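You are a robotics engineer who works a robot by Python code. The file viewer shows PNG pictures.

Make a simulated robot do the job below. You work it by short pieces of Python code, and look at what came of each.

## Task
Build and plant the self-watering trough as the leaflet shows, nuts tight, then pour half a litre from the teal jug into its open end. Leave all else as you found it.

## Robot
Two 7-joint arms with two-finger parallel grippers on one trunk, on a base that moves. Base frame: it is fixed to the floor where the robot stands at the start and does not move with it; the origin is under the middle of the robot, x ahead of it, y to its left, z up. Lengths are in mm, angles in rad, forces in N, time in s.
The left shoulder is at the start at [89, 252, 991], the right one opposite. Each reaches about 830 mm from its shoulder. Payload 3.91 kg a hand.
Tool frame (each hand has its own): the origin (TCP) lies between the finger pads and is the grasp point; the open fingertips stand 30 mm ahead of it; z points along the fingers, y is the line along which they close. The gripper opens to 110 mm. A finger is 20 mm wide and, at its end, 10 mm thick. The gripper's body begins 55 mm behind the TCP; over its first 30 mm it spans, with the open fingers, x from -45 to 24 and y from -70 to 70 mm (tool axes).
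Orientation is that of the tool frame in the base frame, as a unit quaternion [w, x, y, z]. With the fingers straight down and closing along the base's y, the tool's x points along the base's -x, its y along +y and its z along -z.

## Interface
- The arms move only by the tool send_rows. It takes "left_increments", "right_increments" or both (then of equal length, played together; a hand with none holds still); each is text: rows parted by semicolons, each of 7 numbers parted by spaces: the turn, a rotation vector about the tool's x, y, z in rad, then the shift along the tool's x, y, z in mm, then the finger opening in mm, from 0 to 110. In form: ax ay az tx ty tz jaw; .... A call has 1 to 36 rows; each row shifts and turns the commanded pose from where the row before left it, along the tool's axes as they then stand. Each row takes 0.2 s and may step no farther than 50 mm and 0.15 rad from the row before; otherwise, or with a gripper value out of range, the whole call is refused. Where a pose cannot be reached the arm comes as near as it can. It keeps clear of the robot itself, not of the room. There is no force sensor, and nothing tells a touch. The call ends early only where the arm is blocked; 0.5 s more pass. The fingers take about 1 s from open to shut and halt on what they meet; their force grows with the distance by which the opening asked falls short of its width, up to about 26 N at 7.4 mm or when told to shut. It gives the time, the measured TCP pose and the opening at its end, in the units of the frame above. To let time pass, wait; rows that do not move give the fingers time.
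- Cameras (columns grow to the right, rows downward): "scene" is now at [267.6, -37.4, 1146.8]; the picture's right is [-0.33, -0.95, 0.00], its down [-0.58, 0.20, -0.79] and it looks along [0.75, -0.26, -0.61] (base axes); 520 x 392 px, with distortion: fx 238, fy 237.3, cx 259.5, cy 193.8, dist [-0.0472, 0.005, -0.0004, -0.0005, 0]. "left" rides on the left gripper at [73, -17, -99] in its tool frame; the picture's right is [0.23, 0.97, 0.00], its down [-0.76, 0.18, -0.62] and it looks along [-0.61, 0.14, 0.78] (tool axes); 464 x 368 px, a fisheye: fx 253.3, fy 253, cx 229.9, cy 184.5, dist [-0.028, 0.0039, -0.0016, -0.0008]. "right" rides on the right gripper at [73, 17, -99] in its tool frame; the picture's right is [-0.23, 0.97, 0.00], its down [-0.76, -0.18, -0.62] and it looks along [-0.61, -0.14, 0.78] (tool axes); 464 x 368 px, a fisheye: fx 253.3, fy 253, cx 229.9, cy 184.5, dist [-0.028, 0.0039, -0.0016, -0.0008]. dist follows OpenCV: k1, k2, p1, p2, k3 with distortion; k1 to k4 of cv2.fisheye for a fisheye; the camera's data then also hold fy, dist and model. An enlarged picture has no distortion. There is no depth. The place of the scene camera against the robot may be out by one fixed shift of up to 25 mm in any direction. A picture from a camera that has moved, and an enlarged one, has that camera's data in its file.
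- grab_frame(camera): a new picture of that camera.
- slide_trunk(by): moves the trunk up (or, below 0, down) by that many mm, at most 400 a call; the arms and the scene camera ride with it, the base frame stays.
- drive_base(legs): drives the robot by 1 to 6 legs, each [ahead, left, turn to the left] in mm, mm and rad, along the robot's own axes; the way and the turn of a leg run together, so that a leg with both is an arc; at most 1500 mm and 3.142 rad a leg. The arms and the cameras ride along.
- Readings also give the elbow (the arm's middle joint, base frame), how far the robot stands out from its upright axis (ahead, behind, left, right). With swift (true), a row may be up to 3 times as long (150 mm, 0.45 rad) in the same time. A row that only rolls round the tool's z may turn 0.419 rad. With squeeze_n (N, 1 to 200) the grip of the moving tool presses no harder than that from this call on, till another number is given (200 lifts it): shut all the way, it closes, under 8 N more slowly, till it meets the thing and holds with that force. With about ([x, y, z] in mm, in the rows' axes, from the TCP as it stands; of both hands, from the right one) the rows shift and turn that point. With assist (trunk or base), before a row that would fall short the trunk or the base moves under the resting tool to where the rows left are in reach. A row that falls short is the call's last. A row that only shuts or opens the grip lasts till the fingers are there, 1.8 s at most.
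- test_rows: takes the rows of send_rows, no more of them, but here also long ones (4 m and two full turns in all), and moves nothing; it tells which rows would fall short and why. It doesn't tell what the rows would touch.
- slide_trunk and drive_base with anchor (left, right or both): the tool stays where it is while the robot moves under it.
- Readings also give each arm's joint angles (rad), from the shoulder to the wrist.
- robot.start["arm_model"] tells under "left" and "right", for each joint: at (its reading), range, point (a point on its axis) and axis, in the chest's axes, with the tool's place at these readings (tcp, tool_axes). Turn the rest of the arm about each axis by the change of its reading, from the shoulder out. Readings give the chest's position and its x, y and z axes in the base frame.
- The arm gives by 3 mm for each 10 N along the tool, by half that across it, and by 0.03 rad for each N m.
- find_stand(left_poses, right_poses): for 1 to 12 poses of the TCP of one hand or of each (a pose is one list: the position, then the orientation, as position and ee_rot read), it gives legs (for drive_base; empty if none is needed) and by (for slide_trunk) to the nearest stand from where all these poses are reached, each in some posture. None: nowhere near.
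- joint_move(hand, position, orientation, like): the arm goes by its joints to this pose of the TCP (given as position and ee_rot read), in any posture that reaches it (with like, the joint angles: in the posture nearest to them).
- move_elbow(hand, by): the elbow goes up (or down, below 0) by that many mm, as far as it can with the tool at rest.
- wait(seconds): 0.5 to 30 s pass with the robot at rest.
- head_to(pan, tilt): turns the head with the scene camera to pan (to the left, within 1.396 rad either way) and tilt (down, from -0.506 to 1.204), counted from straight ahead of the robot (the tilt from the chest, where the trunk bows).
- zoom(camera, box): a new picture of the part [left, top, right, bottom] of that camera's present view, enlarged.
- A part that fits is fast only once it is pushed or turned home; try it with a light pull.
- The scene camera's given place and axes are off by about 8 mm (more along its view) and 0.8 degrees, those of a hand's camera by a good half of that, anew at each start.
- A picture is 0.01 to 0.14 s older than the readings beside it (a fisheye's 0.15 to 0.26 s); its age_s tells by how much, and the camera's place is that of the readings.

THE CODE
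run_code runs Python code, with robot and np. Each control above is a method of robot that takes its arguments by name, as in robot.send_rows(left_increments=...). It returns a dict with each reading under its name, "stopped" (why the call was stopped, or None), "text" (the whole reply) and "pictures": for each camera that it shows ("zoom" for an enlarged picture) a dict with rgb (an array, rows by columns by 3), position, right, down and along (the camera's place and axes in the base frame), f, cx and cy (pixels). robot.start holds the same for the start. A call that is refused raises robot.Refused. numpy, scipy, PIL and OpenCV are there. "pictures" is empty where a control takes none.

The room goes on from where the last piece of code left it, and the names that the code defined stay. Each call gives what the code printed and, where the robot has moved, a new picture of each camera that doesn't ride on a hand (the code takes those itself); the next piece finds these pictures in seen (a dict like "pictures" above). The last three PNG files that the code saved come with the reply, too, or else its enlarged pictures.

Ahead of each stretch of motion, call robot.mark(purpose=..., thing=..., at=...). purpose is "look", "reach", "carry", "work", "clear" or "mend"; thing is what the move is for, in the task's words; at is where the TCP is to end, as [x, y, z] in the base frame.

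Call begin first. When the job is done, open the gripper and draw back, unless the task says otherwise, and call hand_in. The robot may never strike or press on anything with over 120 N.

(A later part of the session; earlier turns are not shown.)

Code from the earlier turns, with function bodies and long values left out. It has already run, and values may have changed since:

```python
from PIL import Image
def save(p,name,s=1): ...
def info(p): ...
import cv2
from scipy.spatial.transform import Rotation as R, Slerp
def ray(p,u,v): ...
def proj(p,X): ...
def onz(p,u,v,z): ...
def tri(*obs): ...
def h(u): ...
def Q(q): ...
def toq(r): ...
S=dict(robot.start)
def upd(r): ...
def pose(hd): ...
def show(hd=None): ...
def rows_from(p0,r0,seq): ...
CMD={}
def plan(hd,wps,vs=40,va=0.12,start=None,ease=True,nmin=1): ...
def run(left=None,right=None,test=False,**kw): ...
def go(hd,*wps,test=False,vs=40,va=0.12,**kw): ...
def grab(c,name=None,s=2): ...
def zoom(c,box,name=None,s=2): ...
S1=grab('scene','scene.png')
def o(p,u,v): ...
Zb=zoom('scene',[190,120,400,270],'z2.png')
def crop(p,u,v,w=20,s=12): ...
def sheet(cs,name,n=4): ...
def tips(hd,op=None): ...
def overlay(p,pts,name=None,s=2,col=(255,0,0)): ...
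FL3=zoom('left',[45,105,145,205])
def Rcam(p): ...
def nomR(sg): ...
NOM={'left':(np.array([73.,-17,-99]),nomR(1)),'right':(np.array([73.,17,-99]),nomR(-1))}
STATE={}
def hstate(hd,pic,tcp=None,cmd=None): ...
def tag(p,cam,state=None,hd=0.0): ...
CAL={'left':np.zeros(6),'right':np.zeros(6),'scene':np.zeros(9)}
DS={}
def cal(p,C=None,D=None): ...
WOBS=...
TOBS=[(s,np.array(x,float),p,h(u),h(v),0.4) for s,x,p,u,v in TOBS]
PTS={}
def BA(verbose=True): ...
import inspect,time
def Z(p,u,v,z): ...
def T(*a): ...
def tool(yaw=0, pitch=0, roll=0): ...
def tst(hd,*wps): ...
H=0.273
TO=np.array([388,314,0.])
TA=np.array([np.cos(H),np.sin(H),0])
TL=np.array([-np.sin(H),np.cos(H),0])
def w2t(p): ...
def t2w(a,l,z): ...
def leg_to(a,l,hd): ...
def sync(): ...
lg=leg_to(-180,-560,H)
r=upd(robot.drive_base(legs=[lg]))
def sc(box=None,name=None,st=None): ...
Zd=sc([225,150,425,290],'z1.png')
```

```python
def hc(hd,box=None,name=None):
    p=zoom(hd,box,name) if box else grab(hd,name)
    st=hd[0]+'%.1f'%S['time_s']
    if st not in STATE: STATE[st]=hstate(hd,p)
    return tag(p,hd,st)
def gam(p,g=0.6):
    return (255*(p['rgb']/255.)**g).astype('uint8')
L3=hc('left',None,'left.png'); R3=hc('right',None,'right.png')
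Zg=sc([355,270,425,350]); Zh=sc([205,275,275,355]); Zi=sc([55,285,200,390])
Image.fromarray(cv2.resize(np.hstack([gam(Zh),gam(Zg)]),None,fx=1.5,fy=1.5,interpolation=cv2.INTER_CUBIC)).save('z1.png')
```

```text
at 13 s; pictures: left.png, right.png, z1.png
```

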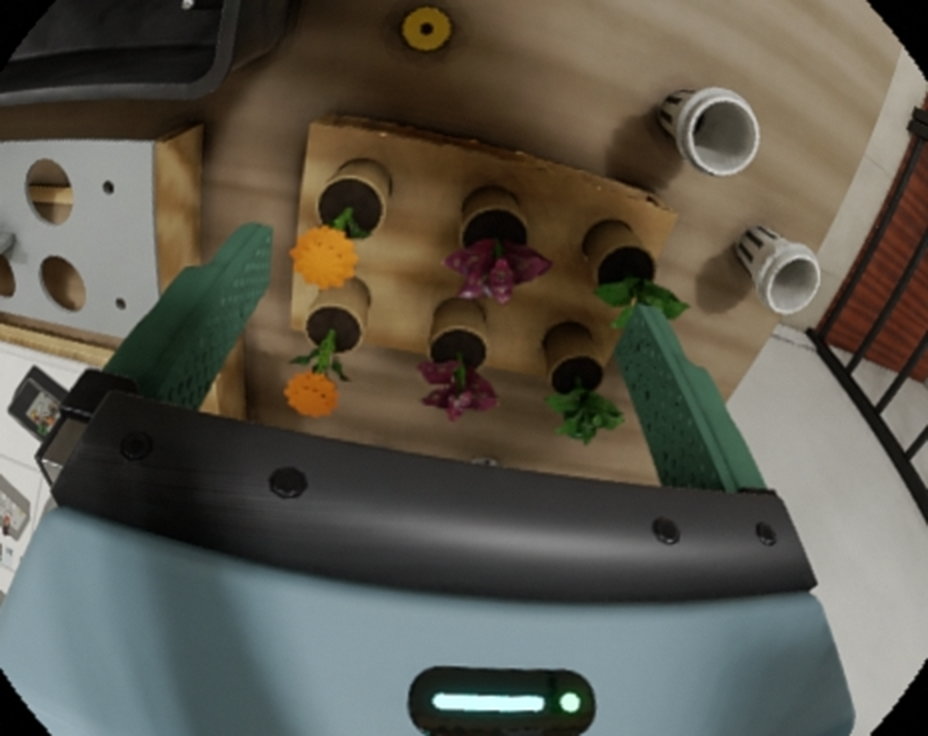

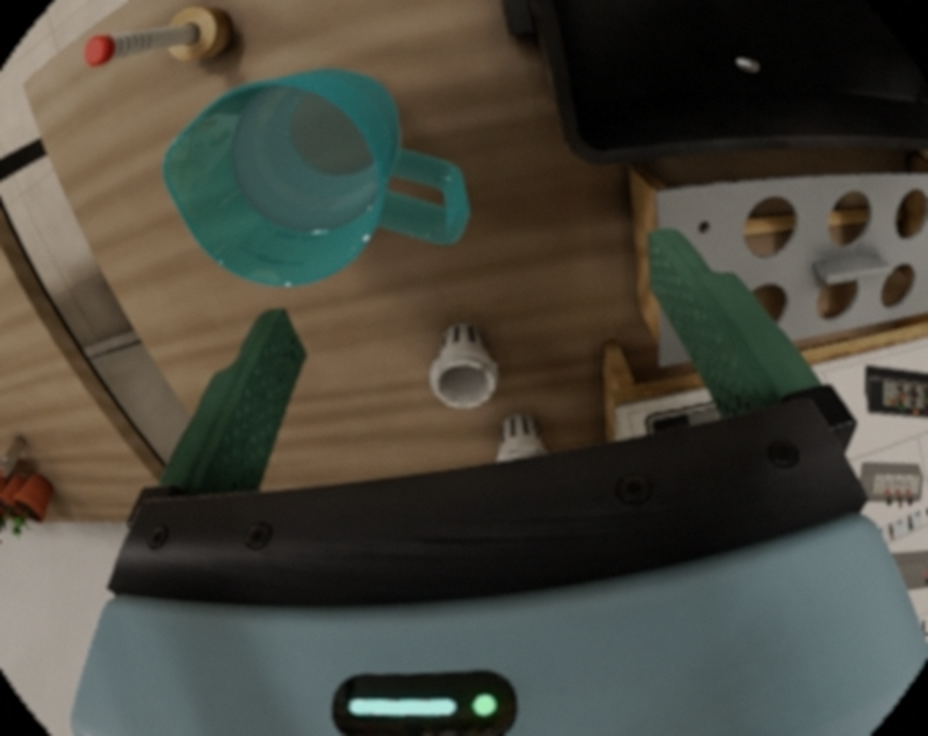

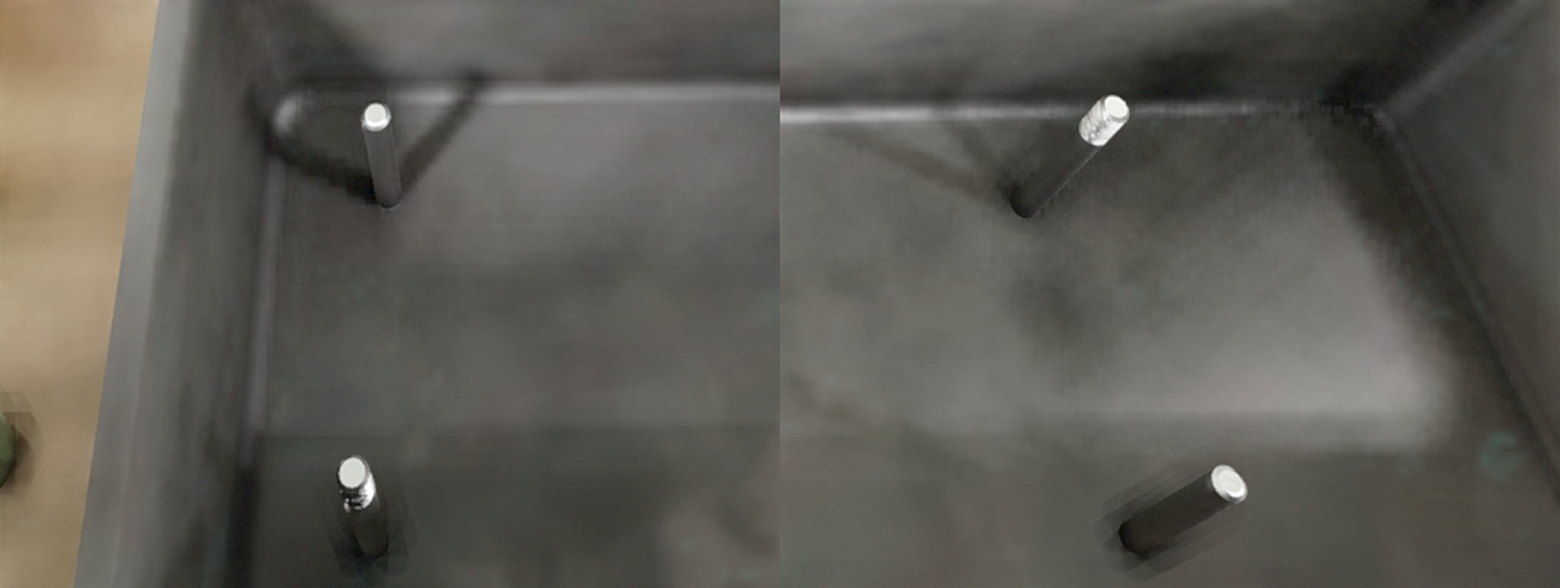

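```python
def pair(ps,name,g=0.75,s=2):
    ims=[cv2.resize(gam(p,g),None,fx=s,fy=s,interpolation=cv2.INTER_CUBIC) for p in ps]
    hh=max(i.shape[0] for i in ims)
    ims=[np.pad(i,((0,hh-i.shape[0]),(0,0),(0,0))) for i in ims]
    Image.fromarray(np.hstack(ims)).save(name); print(name,'offsets',np.cumsum([0]+[i.shape[1] for i in ims]))
La=hc('left',[70,0,240,60]); Lb=hc('left',[10,70,100,165])
Ra=hc('right',[335,10,415,130]); Rb=hc('right',[20,0,130,45])
pair([La,Lb],'z1.png'); pair([Ra,Rb],'z2.png'); save(Zi,'z3.png',2)
```

```text
z1.png offsets [   0  928 1856]
z2.png offsets [   0  928 1856]
at 13 s; pictures: z1.png, z2.png, z3.png
```

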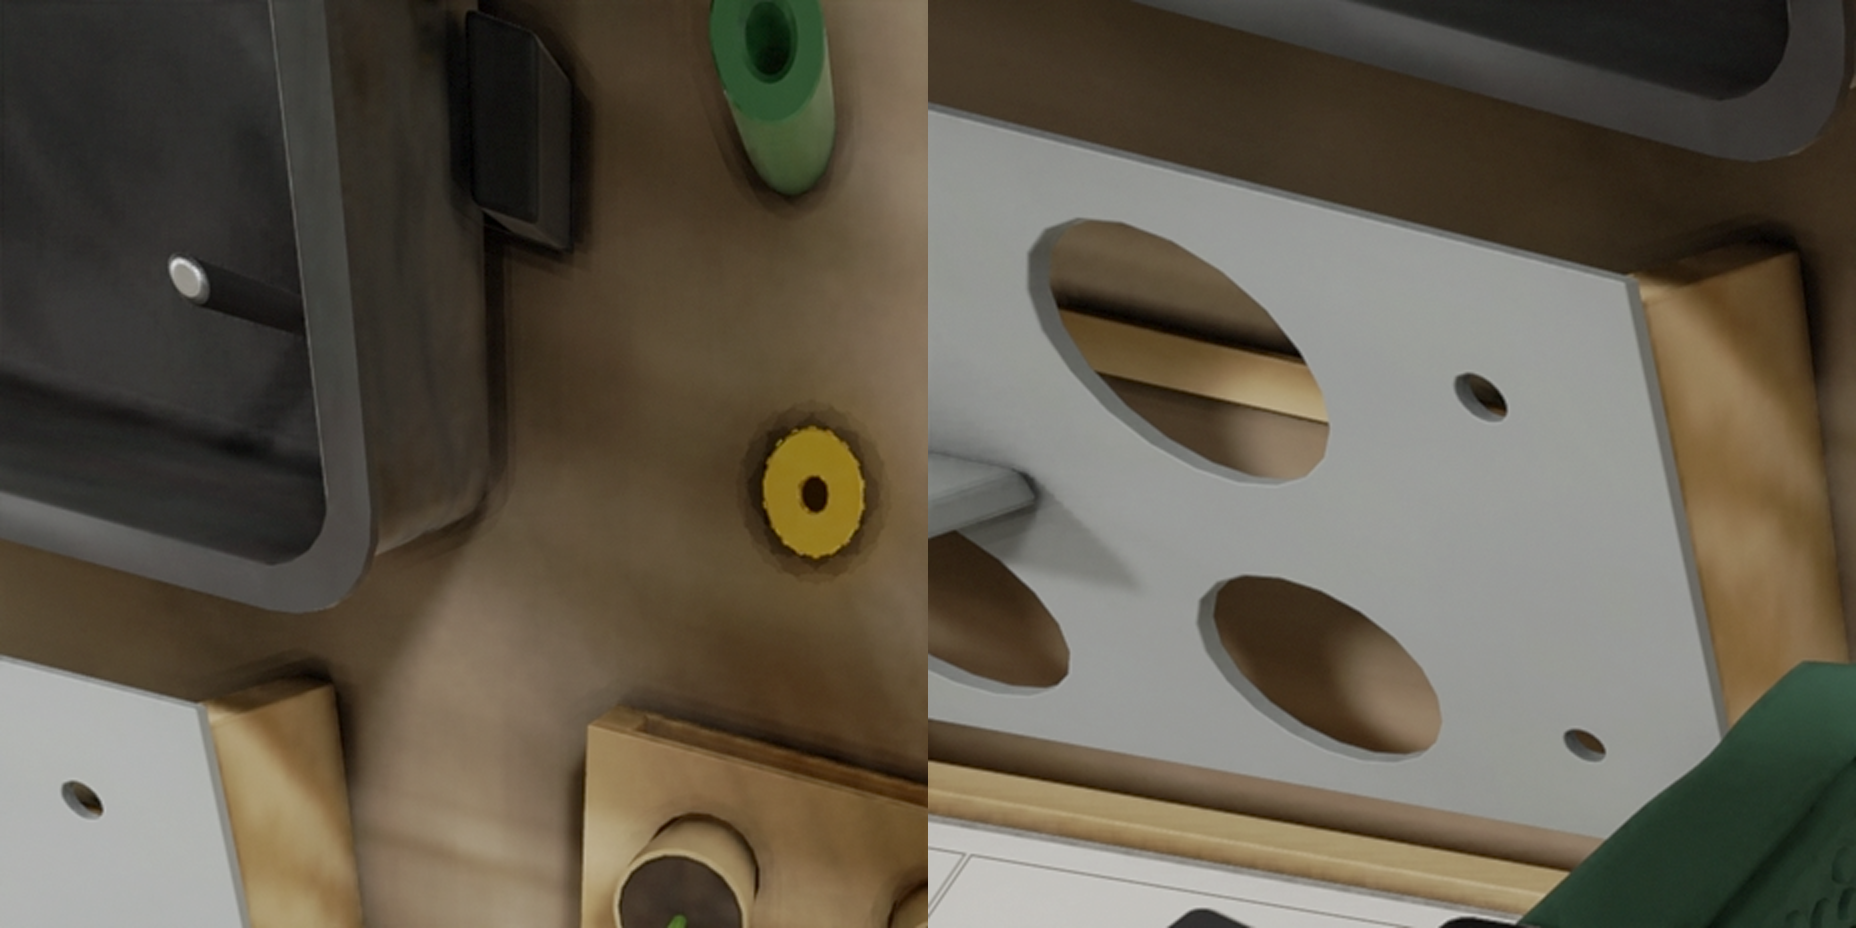

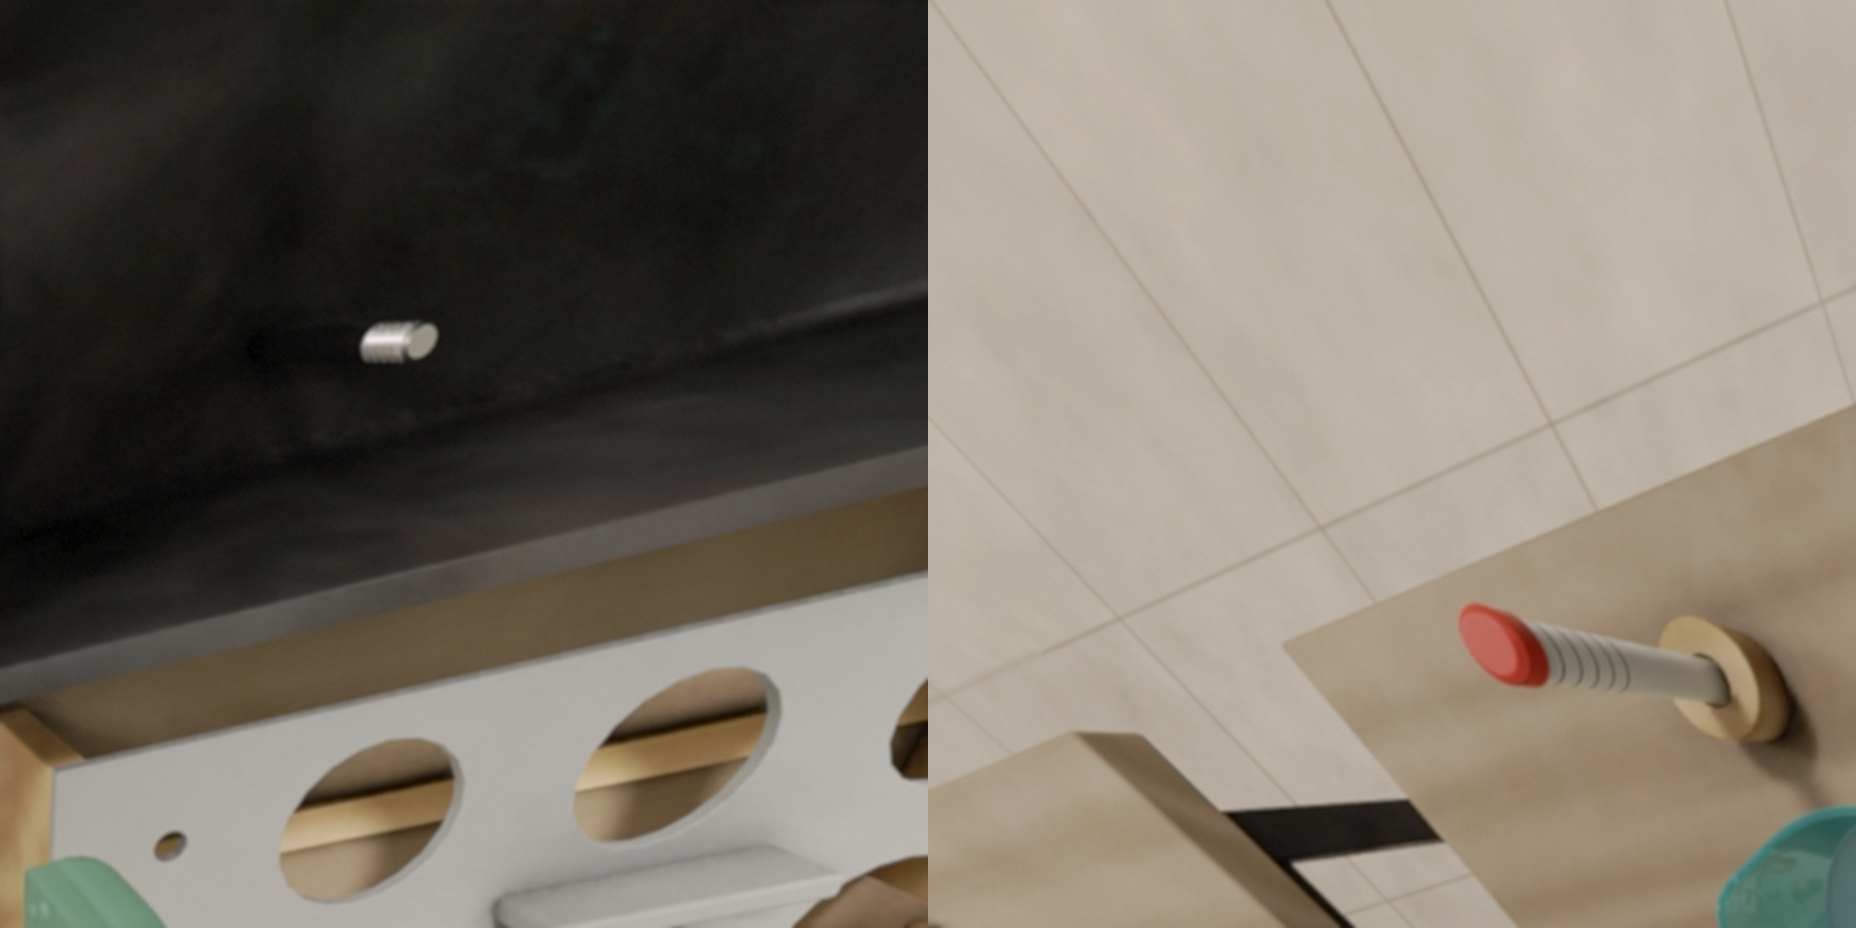

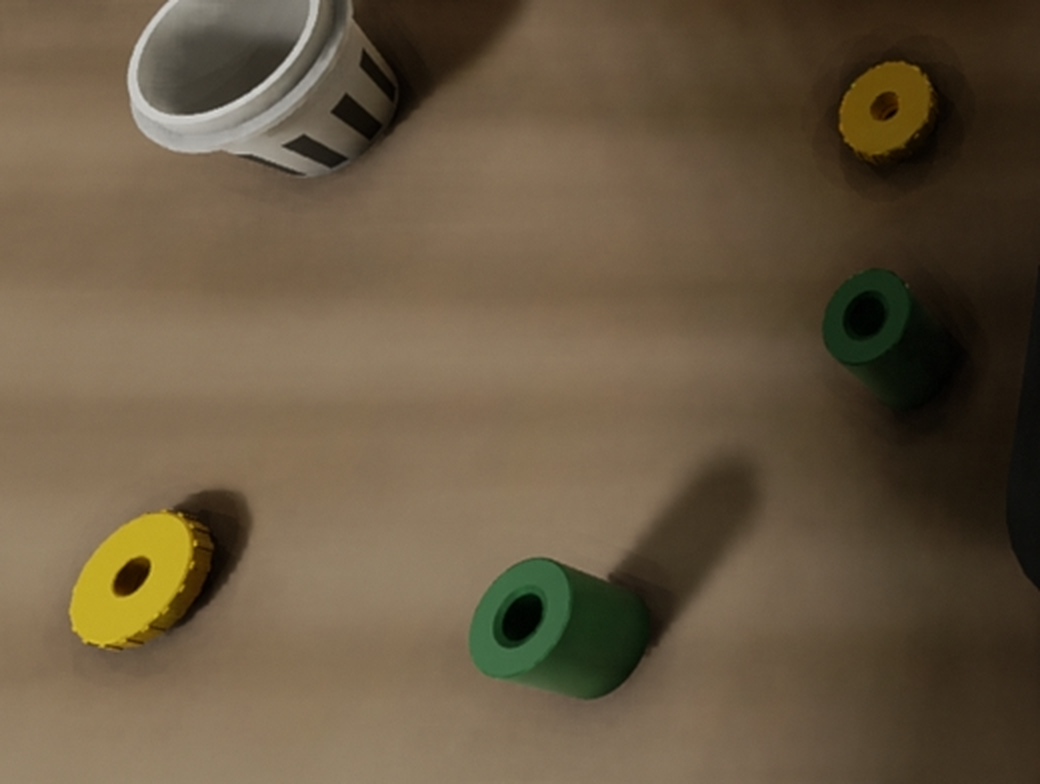

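```python
STANDOF={s:0 for s in ['l0','r0','l1','l2','r2','s0','s1','s2','s3']}
CUR=1; SO={}; SC={0:np.zeros(3),1:np.array([370,-272,0.])}
def sto(s): return STANDOF.setdefault(s,CUR)
def standT(k,O):
    d=O.get(k,np.zeros(3)); rr=R.from_rotvec([0,0,d[2]]); return rr,SC[k]+[d[0],d[1],0]-rr.apply(SC[k])
def tstate(s,D=None,O=None):
    D=DS if D is None else D; O=SO if O is None else O
    tp,tr=STATE[s]; d=D.get(s,np.zeros(6)); rr,tt=standT(sto(s),O)
    return rr.apply(tp+d[:3])+tt, rr*R.from_rotvec(d[3:])*tr
def cal(p,C=None,D=None,O=None):
    C=CAL if C is None else C; D=DS if D is None else D; O=SO if O is None else O
    c=C[p['cam']]; q=dict(p)
    if p['cam']=='scene':
        d=D.get(p['state'],np.zeros(6)); rr,tt=standT(sto(p['state']),O)
        r0=Rcam(p); r=rr*R.from_rotvec(d[3:])*r0*R.from_rotvec(c[3:6])
        pos=np.array(p['position'])+r0.apply(c[:3])+R.from_rotvec([0,0,p['heading']]).apply(c[6:9])+d[:3]
        pos=rr.apply(pos)+tt
    else:
        tp,tr=tstate(p['state'],D,O)
        pos=tp+tr.apply(NOM[p['cam']][0]+c[:3]); r=tr*NOM[p['cam']][1]*R.from_rotvec(c[3:6])
    m=r.as_matrix(); q.update(position=pos,right=m[:,0],down=m[:,1],along=m[:,2]); return q
def BA(verbose=True,nfev=40,only=None):
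    names=sorted({o[0] for o in WOBS}); sts=sorted({o[1]['state'] for o in WOBS}|{o[0] for o in TOBS}|{o[2]['state'] for o in TOBS})
    stands=sorted({sto(s) for s in sts}-{CUR}); SO.pop(CUR,None)
    for n in names:
        if n not in PTS: PTS[n]=tri(*[(cal(o[1]),o[2],o[3]) for o in WOBS if o[0]==n])[0]
    x0=np.concatenate([CAL['left'],CAL['right'],CAL['scene']]+[DS.get(s,np.zeros(6)) for s in sts]+[PTS[n] for n in names]+[SO.get(k,np.zeros(3)) for k in stands])
    k1=21+6*len(sts); k2=k1+3*len(names)
    sc_=np.concatenate([[1,1,1,.003,.003,.003]]*2+[[1,1,1,.003,.003,.003,1,1,1]]+[[1,1,1,.003,.003,.003]]*len(sts)+[[1,1,1]]*len(names)+[[1,1,.003]]*len(stands))
    def unp(x):
        return {'left':x[:6],'right':x[6:12],'scene':x[12:21]},{s:x[21+6*i:27+6*i] for i,s in enumerate(sts)},{n:x[k1+3*i:k1+3*i+3] for i,n in enumerate(names)},{k:x[k2+3*i:k2+3*i+3] for i,k in enumerate(stands)}
    def f(x,det=False):
        C,D,X,O=unp(x); res=[]; cache={}
        def cc(p):
            if id(p) not in cache: cache[id(p)]=cal(p,C,D,O)
            return cache[id(p)]
        for n,p,u,v,s in WOBS:
            q=cc(p); e0=(proj(q,X[n])-[u,v]); e=e0/s; res.append(e)
            if det and np.abs(e).max()>2: print('W',n,p['state'],e0,'mm',e0*np.linalg.norm(X[n]-q['position'])/p['f'])
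        for stn,xt,p,u,v,s in TOBS:
            tp,tr=tstate(stn,D,O); Xw=tp+tr.apply(xt); q=cc(p)
            e=(proj(q,Xw)-[u,v])*np.linalg.norm(Xw-q['position'])/p['f']/s; res.append(e)
            if det and np.abs(e).max()>2: print('T',stn,xt,p['cam'],e*s)
        for k in('left','right'): res.append(C[k]/np.array([3,3,3,.006,.006,.006]))
        res.append(C['scene']/np.array([5,5,8,.01,.01,.01,15,15,15]))
        for s in sts: res.append(D[s]/(np.array([.7,.7,.7,.002,.002,.002]) if s[0]=='s' else np.array([.5,.5,.5,.0015,.0015,.0015])))
        for k in stands: res.append(O[k]/np.array([3,3,.004]))
        return np.concatenate(res)
    x=x0.copy()
    for it in range(nfev):
        r0=f(x); J=np.stack([(f(x+np.eye(len(x))[i]*sc_[i]*1e-3)-r0)/1e-3 for i in range(len(x))],1)
        w=1/np.sqrt(np.maximum(1,np.abs(r0)/2))
        dx=np.linalg.lstsq(J*w[:,None],-r0*w,rcond=None)[0]; x=x+dx*sc_
        if np.abs(dx).max()<0.05 or it>=5: break
    C,D,X,O=unp(x); CAL.update(C); DS.update(D); PTS.update(X); SO.update(O)
    cov=np.linalg.inv(J.T@J); sd=np.sqrt(np.diag(cov))*sc_
    if verbose:
        r=f(x,True); print('chi2',r@r,len(r)-len(x),'stands',O)
        for k,i in(('left',0),('right',6),('scene',12)): print(k,C[k][:3],C[k][3:6]*57.3,C[k][6:],'sd',sd[i:i+3],sd[i+3:i+6]*57.3)
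        for i,n in enumerate(names):
            if only is None or n in only: print(n,X[n],'t',w2t(X[n]),'sd',sd[k1+3*i:k1+3*i+3])
def add(n,p,u,v,s=0.6,k=2): WOBS.append((n,p,(u+.5)/k-.5,(v+.5)/k-.5,s))
WOBS=[o for o in WOBS if o[0] not in('corner',) and not(o[0]=='stFR' and o[1] is S1)]
for n,p,u,v in [('stFL',La,185,275),('nut2',La,814,493),('sp2',La,769,41),('dNL',La,82,799),('dNL',Lb,1481-928,397),('dFL',Lb,1585-928,745),('dcNL',Lb,1625-928,279),
 ('stFR',Ra,423,341),('dNR',Ra,170,846),('dcNR',Ra,54,770),('ftop',Rb,1489-928,644),
 ('nut1',Zi,131,577),('nut2',Zi,884,105),('sp1',Zi,518,618),('sp2',Zi,865,315),
 ('dNL',Zd,176,476),('dFL',Zd,173,324),('dNR',Zd,816,468),('dFR',Zd,748,317),('dcNL',Zd,94,541),('dcNR',Zd,925,529),
 ('dFL',Zb,110,293),('dNL',Zb,168,351),('dNR',Zb,483,228),('dFR',Zb,415,185),('stNL',Zb,276,552),('stNR',Zb,631,388),('ftop',Zb,1000,145)]: add(n,p,u,v)
for n,p,u,v in [('stFL',Zh,376,114),('stNL',Zh,353,470),('stFR',Zg,1115-780,107),('stNR',Zg,1230-780,483)]: add(n,p,u,v,0.6,1.5)
t=time.time(); BA(); print(time.time()-t)
```

```text
chi2 70.96681957437646 83 stands {0: array([-4.104,  1.268, -0.001])}
left [-0.701  0.601  0.696] [-0.429  0.336 -0.242] [] sd [0.435 0.448 0.461] [0.151 0.124 0.095]
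right [ 0.266 -1.563  0.281] [-0.04  -0.04  -0.173] [] sd [0.639 0.76  0.547] [0.256 0.241 0.152]
scene [ 0.66  -0.119  5.58 ] [-0.163  0.744  0.637] [ -6.127   4.761 -16.501] sd [3.588 4.167 4.977] [0.129 0.161 0.11 ]
dFL [ 906.076 -120.69   902.262] t [ 381.688 -558.277  902.262] sd [1.543 0.789 1.516]
dFR [ 980.272 -400.518  905.673] t [ 377.689 -847.746  905.673] sd [3.759 1.828 3.278]
dNL [ 818.665 -144.992  902.008] t [ 290.962 -558.11   902.008] sd [1.081 0.773 1.295]
dNR [ 894.309 -424.642  904.457] t [ 288.405 -847.799  904.457] sd [1.147 0.957 1.238]
dcNL [ 777.904 -119.02   901.159] t [ 258.713 -522.11   901.159] sd [0.95  0.747 1.31 ]
dcNR [ 873.559 -467.935  902.773] t [ 256.75  -883.895  902.773] sd [1.088 0.943 1.286]
ftop [ 765.65  -804.506  973.562] t [   62.091 -1178.907   973.562] sd [0.984 2.142 1.822]
nut1 [496.005 139.503 830.335] t [  56.957 -197.155  830.335] sd [0.992 0.956 1.104]
nut2 [660.346   0.403 831.925] t [ 177.708 -375.414  831.925] sd [0.775 0.744 1.159]
sp1 [515.632  11.659 870.933] t [  41.388 -325.557  870.933] sd [0.806 0.805 0.971]
sp2 [598.105 -38.566 870.719] t [ 107.264 -396.158  870.719] sd [0.724 0.691 0.986]
stFL [ 693.06  -133.065  888.422] t [ 173.224 -512.759  888.422] sd [0.753 0.69  1.043]
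stFR [ 769.479 -412.412  905.123] t [ 171.495 -802.365  905.123] sd [0.988 0.923 1.157]
stNL [ 606.277 -157.012  902.815] t [  83.198 -512.421  902.815] sd [0.741 0.775 1.471]
stNR [ 682.481 -436.349  890.884] t [  81.265 -801.959  890.884] sd [1.153 1.389 2.115]
4.01092267036438
at 13 s; pictures: none, as the robot has not moved
```

```python
def circ(c,d,n=48,r=None):
    a=np.linspace(0,2*np.pi,n); X=np.stack([np.cos(a),np.sin(a),0*a],1)*d/2
    if r is not None: X=r.apply(X)
    return np.array(c)+X
def draw(p,curves,s=2,g=0.75,col=(255,0,0)):
    im=cv2.resize(gam(p,g),None,fx=s,fy=s,interpolation=cv2.INTER_CUBIC); q=cal(p)
    for c in curves:
        uv=np.atleast_2d(proj(q,c)); uv=np.clip(((uv+.5)*s-.5)*16,-1e6,1e6).round().astype(np.int32)
        if len(uv)==1: cv2.circle(im,tuple(int(v) for v in uv[0]),24,col,-1,cv2.LINE_AA,4)
        else: cv2.polylines(im,[uv],False,col,1,cv2.LINE_AA,4)
    return im
def out(ims,name):
    hh=max(i.shape[0] for i in ims)
    Image.fromarray(np.hstack([np.pad(i,((0,hh-i.shape[0]),(0,0),(0,0))) for i in ims])).save(name)
def atz(p,z): return np.array([p[0],p[1],z])
cs=[]
for n in('sp1','sp2'): cs+=[circ(PTS[n],25),circ(PTS[n],13),circ(atz(PTS[n],818),25)]
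for n in('nut1','nut2'): cs+=[circ(PTS[n],34),circ(PTS[n],10),circ(atz(PTS[n],818),34)]
for n in('stFL','stFR','stNL','stNR'): cs+=[circ(PTS[n]-[0,0,1],8),circ(atz(PTS[n],822),8)]
for n in('dFL','dFR','dNL','dNR'): cs+=[circ(PTS[n],11)]
out([draw(FL3,cs),draw(La,cs)],'z1.png'); out([draw(Zi,cs)],'z2.png'); out([draw(Zg,cs),draw(Ra,cs)],'z3.png')
print('sp4',w2t(Z(Zd,619,341,871)))
```

```text
sp4 [ 392.023 -795.602  871.   ]
at 13 s; pictures: z1.png, z2.png, z3.png
```

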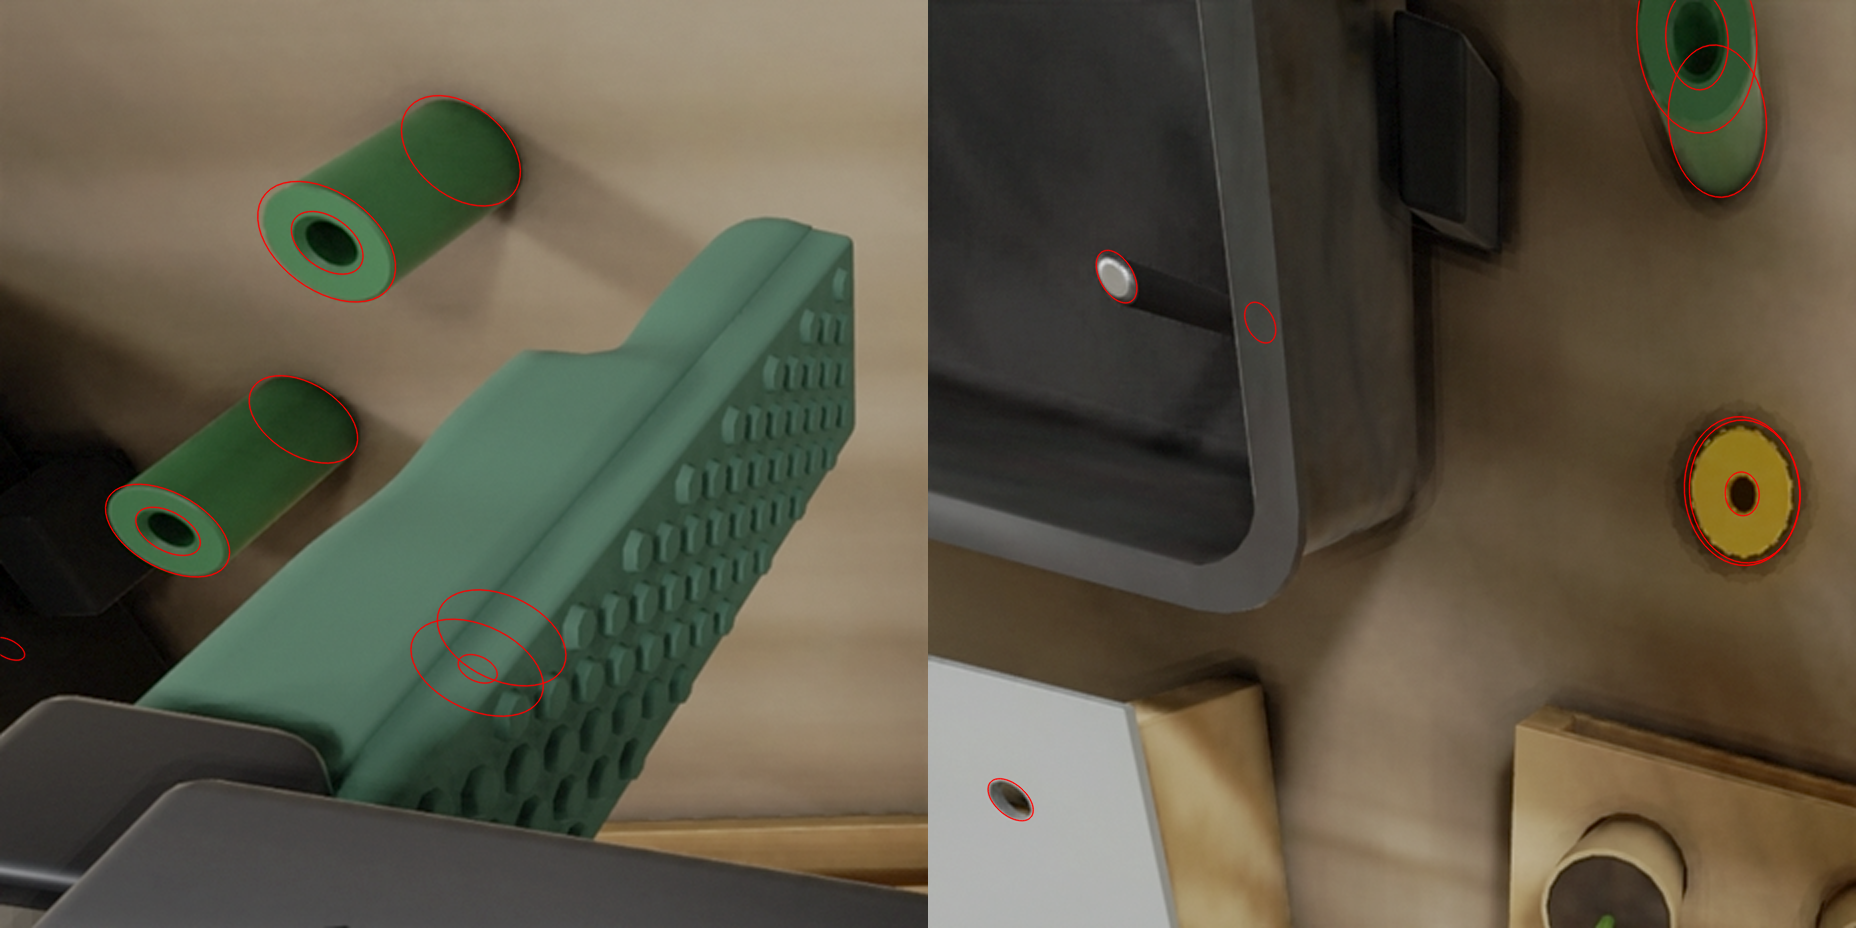

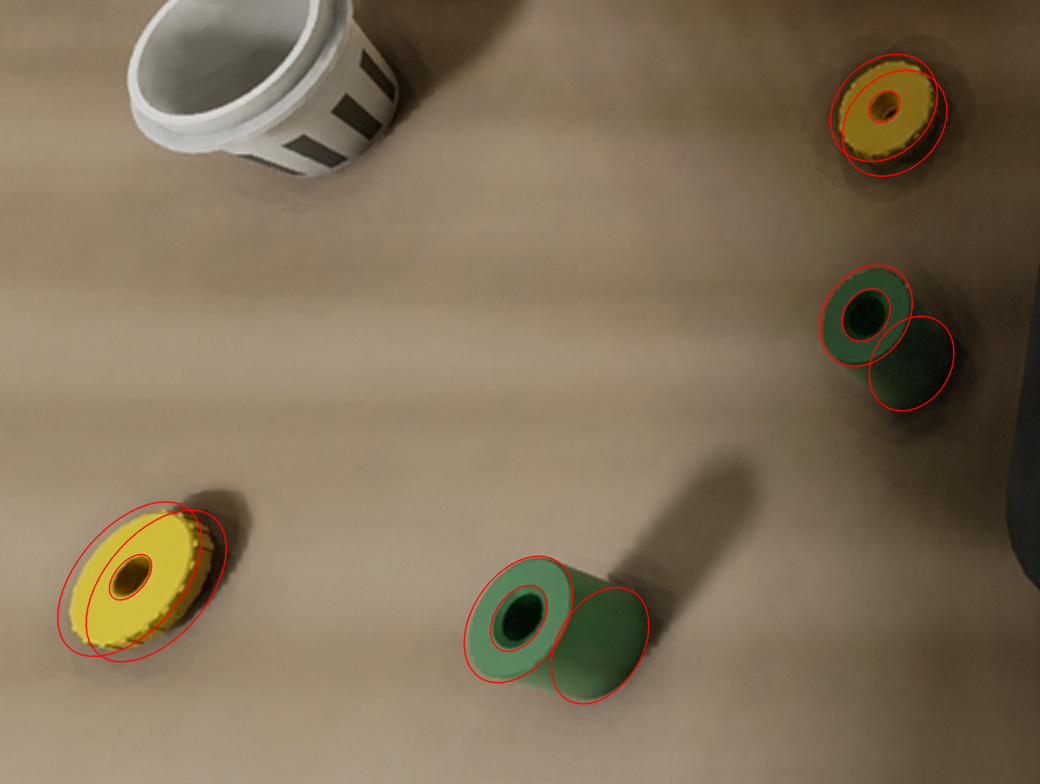

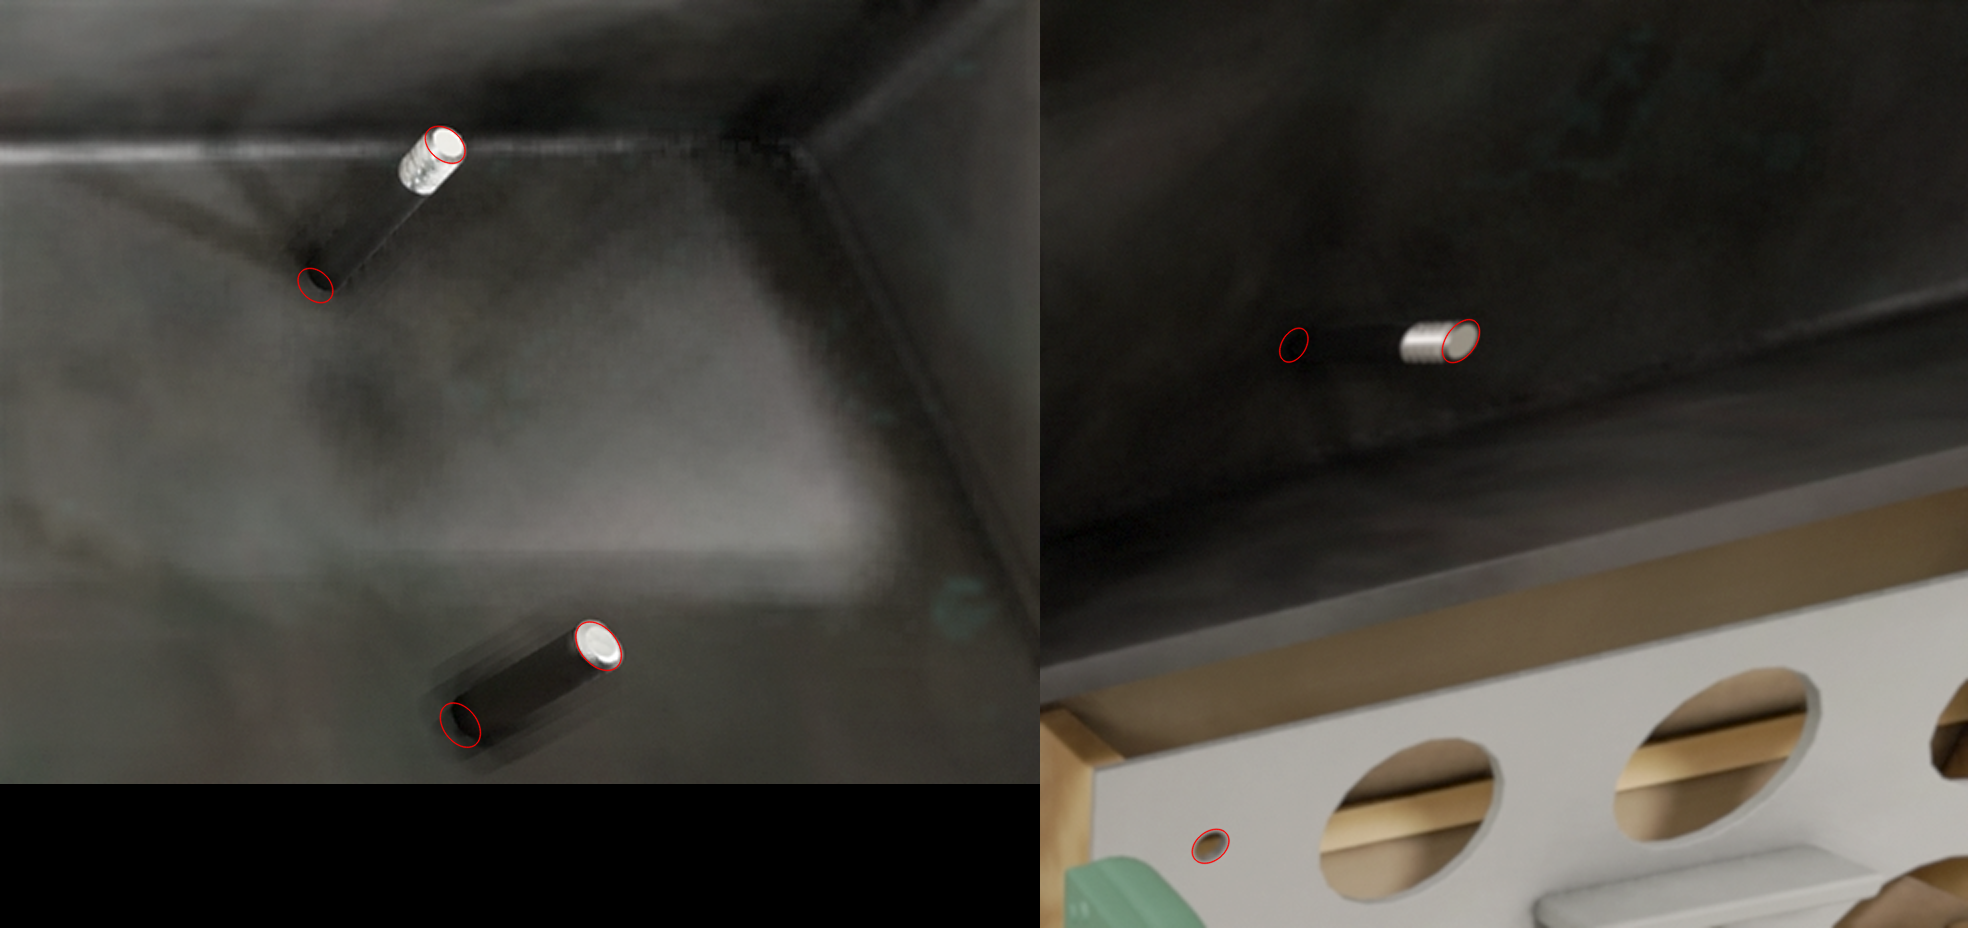

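```python
def path(hd,wps,v=42,va=0.13,v0=14,v1=8,blend=35,start=None,acc=14):
    """smooth path through wps (p,R,jaw); v in mm per row"""
    p0,r0,j0=start or CMD[hd]; pts=[(np.array(p0,float),r0,j0)]
    for w in wps:
        pts.append((np.array(w[0],float) if w[0] is not None else pts[-1][0], w[1] if len(w)>1 and w[1] is not None else pts[-1][1], w[2] if len(w)>2 and w[2] is not None else pts[-1][2]))
    def lerp(a,b,s): return (a[0]+(b[0]-a[0])*s,a[1]*R.from_rotvec((a[1].inv()*b[1]).as_rotvec()*s),a[2]+(b[2]-a[2])*s)
    def dist(a,b): return max(np.linalg.norm(a[0]-b[0]),(a[1].inv()*b[1]).magnitude()*v/va,1e-6)
    D=[pts[0]]; n=len(pts)
    for i in range(1,n):
        a,b=pts[i-1],pts[i]
        if i<n-1:
            c=pts[i+1]; f1=min(.5,blend/dist(a,b)); f2=min(.5,blend/dist(b,c))
            e,g=lerp(a,b,1-f1),lerp(b,c,f2); s0=D[-1]
            D+=[lerp(s0,e,s) for s in np.linspace(0,1,30)[1:]]
            D+=[lerp(lerp(e,b,s),lerp(b,g,s),s) for s in np.linspace(0,1,14)[1:]]
        else:
            s0=D[-1]; D+=[lerp(s0,b,s) for s in np.linspace(0,1,40)[1:]]
    ds=np.array([dist(a,b) for a,b in zip(D[:-1],D[1:])]); s=np.r_[0,np.cumsum(ds)]; sm=(s[1:]+s[:-1])/2
    vel=np.minimum(v,np.minimum(np.sqrt(v0**2+2*acc*sm),np.sqrt(v1**2+2*acc*0.7*(s[-1]-sm))))
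    tt=np.r_[0,np.cumsum(ds/vel)]; N=max(1,int(np.ceil(tt[-1]-1e-3))); seq=[]
    for t in np.linspace(0,tt[-1],N+1)[1:]:
        i=min(np.searchsorted(tt,t,side='right')-1,len(ds)-1); seq.append(lerp(D[i],D[i+1],min(1,(t-tt[i])/(tt[i+1]-tt[i]))))
    return seq
def mv(hd,*wps,test=False,kw={},**k): return run(**{hd:path(hd,wps,**k)},test=test,**kw)
def jaw(hd,j,n=1,**kw):
    p,r,_=CMD[hd]; return run(**{hd:[(p,r,j)]*n},**kw)
def mark(pur,thing,at): robot.mark(purpose=pur,thing=thing,at=[float(round(v)) for v in at])
def tshow(hd):
    p,r=pose(hd); print(hd,'t',w2t(p),'q',S[hd+'_joint angles'],'elbow',w2t(S[hd+'_elbow']),S.get(hd+" joints allow a turn about the tool's z of"))
sync()
R90=tool(H+np.pi/2)
w=[(atz(PTS['sp2'],1010),R90,56),(atz(PTS['sp2'],950),R90,50)]
mv('left',*w,test=True)
print(tst('left',(atz(PTS['sp2'],886),R90),(atz(PTS['sp2'],1020),R90),(atz(PTS['stNR'],1020),R90),(atz(PTS['stNR'],890),R90)))
```

```text
every row is in reach
left hand would fall short: row 3, 4 (row 3: the arm would meet the robot's body; short by 72.0 mm and 0.0 rad; no clear posture reaches the last pose from here; it does with the base -71.0 mm ahead and -71.0 to the left; it does with the tool turned by [-0.506, -0.14, 0.0] rad about the base axes; with assist the robot looks for a place from which the rows are in reach)
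at 13 s; pictures: scene
```

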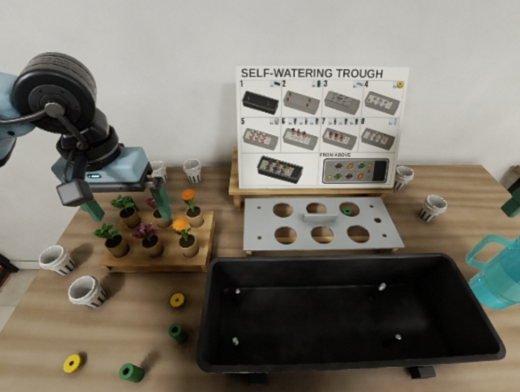

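```python
for n in('stFR','stNL','stFL'):
  for yw in (0,np.pi/2,np.pi/4):
    Rr=tool(H+yw)
    print(n,round(yw,2),tst('left',(atz(PTS['sp2'],886),R90),(atz(PTS['sp2'],1020),R90),(atz(PTS[n],1020),Rr),(atz(PTS[n],890),Rr))[:200])
for yw in (0,-np.pi/2):
    Rr=tool(H+yw); print(tst('right',(t2w(392,-796,1020),Rr),(t2w(392,-796,886),Rr),(t2w(392,-796,1020),Rr),(atz(PTS['stNR'],1020),Rr),(atz(PTS['stNR'],890),Rr))[:200])
for yw in (np.pi/2,-np.pi/2):
    Rr=tool(H+yw); print('deck L',tst('left',(t2w(335,-703,1020),Rr),(t2w(335,-703,935),Rr),(t2w(335,-703,1020),Rr),(t2w(127,-657,1020),Rr),(t2w(127,-657,910),Rr))[:250])
    print('deck R',tst('right',(t2w(335,-703,1020),Rr),(t2w(335,-703,935),Rr),(t2w(335,-703,1020),Rr),(t2w(127,-657,1020),Rr),(t2w(127,-657,910),Rr))[:250])
for pt in(0,0.15,0.3): print('sp3',tst('left',(t2w(448,-185,1050),tool(H,pt)),(t2w(448,-185,886),tool(H,pt)))[:250])
```

```text
stFR 0 left hand would fall short: row 3, 4 (row 3: the arm would meet the robot's body; short by 64.0 mm and 0.227 rad; no clear posture reaches the last pose from here; it does with the base 0.0 mm ahead a
stFR 1.57 left hand would fall short: row 3, 4 (row 3: the arm would meet the robot's body; short by 63.0 mm and 0.0 rad; no clear posture reaches the last pose from here; it does with the base 0.0 mm ahead and
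stFR 0.79 left hand would fall short: row 3, 4 (row 3: the arm would meet the robot's body; short by 63.0 mm and 0.122 rad; no clear posture reaches the last pose from here; it does with the base 0.0 mm ahead a
stNL 0 every row is in reach
stNL 1.57 every row is in reach
stNL 0.79 every row is in reach
stFL 0 every row is in reach
stFL 1.57 every row is in reach
stFL 0.79 every row is in reach
right hand would fall short: row 2, 3, 4, 5 (row 2: joint 1, 2 at its end (1 is at the shoulder); short by 98.0 mm and 0.0 rad; another posture of the arm reaches the last pose; with assist the robot 
right hand would fall short: row 2, 3, 4, 5 (row 2: joint 1, 2 at its end (1 is at the shoulder); short by 101.0 mm and 0.0 rad; another posture of the arm reaches the last pose; with assist the robot
deck L left hand would fall short: row 1, 2, 3 (row 1: the arm would meet the robot's body; short by 15.0 mm and 0.052 rad; another posture of the arm reaches the last pose; with assist the robot looks for a place from which the rows are in reach)
deck R right hand would fall short: row 1, 2, 3, 4, 5 (row 1: joint 1, 2 at its end (1 is at the shoulder); short by 20.0 mm and 0.087 rad; another posture of the arm reaches the last pose; with assist the robot looks for a place from which the rows are in 
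deck L left hand would fall short: row 1, 2, 3, 4 (row 1: joint 7 at its end (1 is at the shoulder); short by 104.0 mm and 0.436 rad; another posture of the arm reaches the last pose; with assist the robot looks for a place from which the rows are in reach)
deck R right hand would fall short: row 1, 2, 3, 4, 5 (row 1: joint 1, 2 at its end (1 is at the shoulder); short by 20.0 mm and 0.087 rad; another posture of the arm reaches the last pose; with assist the robot looks for a place from which the rows are in 
sp3 every row is in reach
sp3 every row is in reach
sp3 every row is in reach
at 13 s; pictures: scene
```

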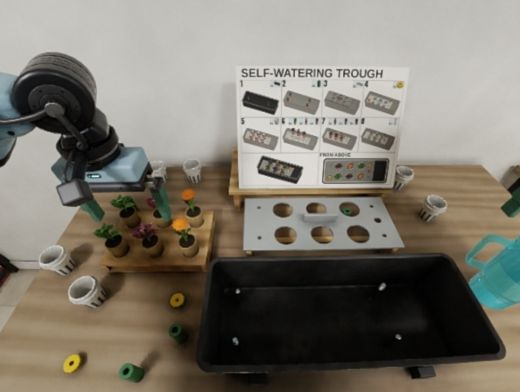

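```python
mark('reach','spacer',atz(PTS['sp2'],886))
r=mv('left',*w); tshow('left')
Lc=hc('left',[150,70,310,230])
cs=[circ(PTS['sp2'],24),circ(PTS['sp2'],12.5),circ(atz(PTS['sp2'],820.5),24)]
out([draw(Lc,cs),draw(hc('left'),cs)],'z1.png')
Zj=sc([60,150,230,290],'z2.png')
```

```text
left at [598.4 -39.6 950. ] err [ 0.295 -1.034  0.   ] 0.003 open 50.2
left t [ 107.27  -397.233  950.   ] q [1.798, 0.763, -1.881, 2.426, -1.847, 1.377, 0.12] elbow [ 114.131  -95.302 1204.4  ] [3.142, -2.967]
at 17 s; pictures: scene, z1.png, z2.png
```

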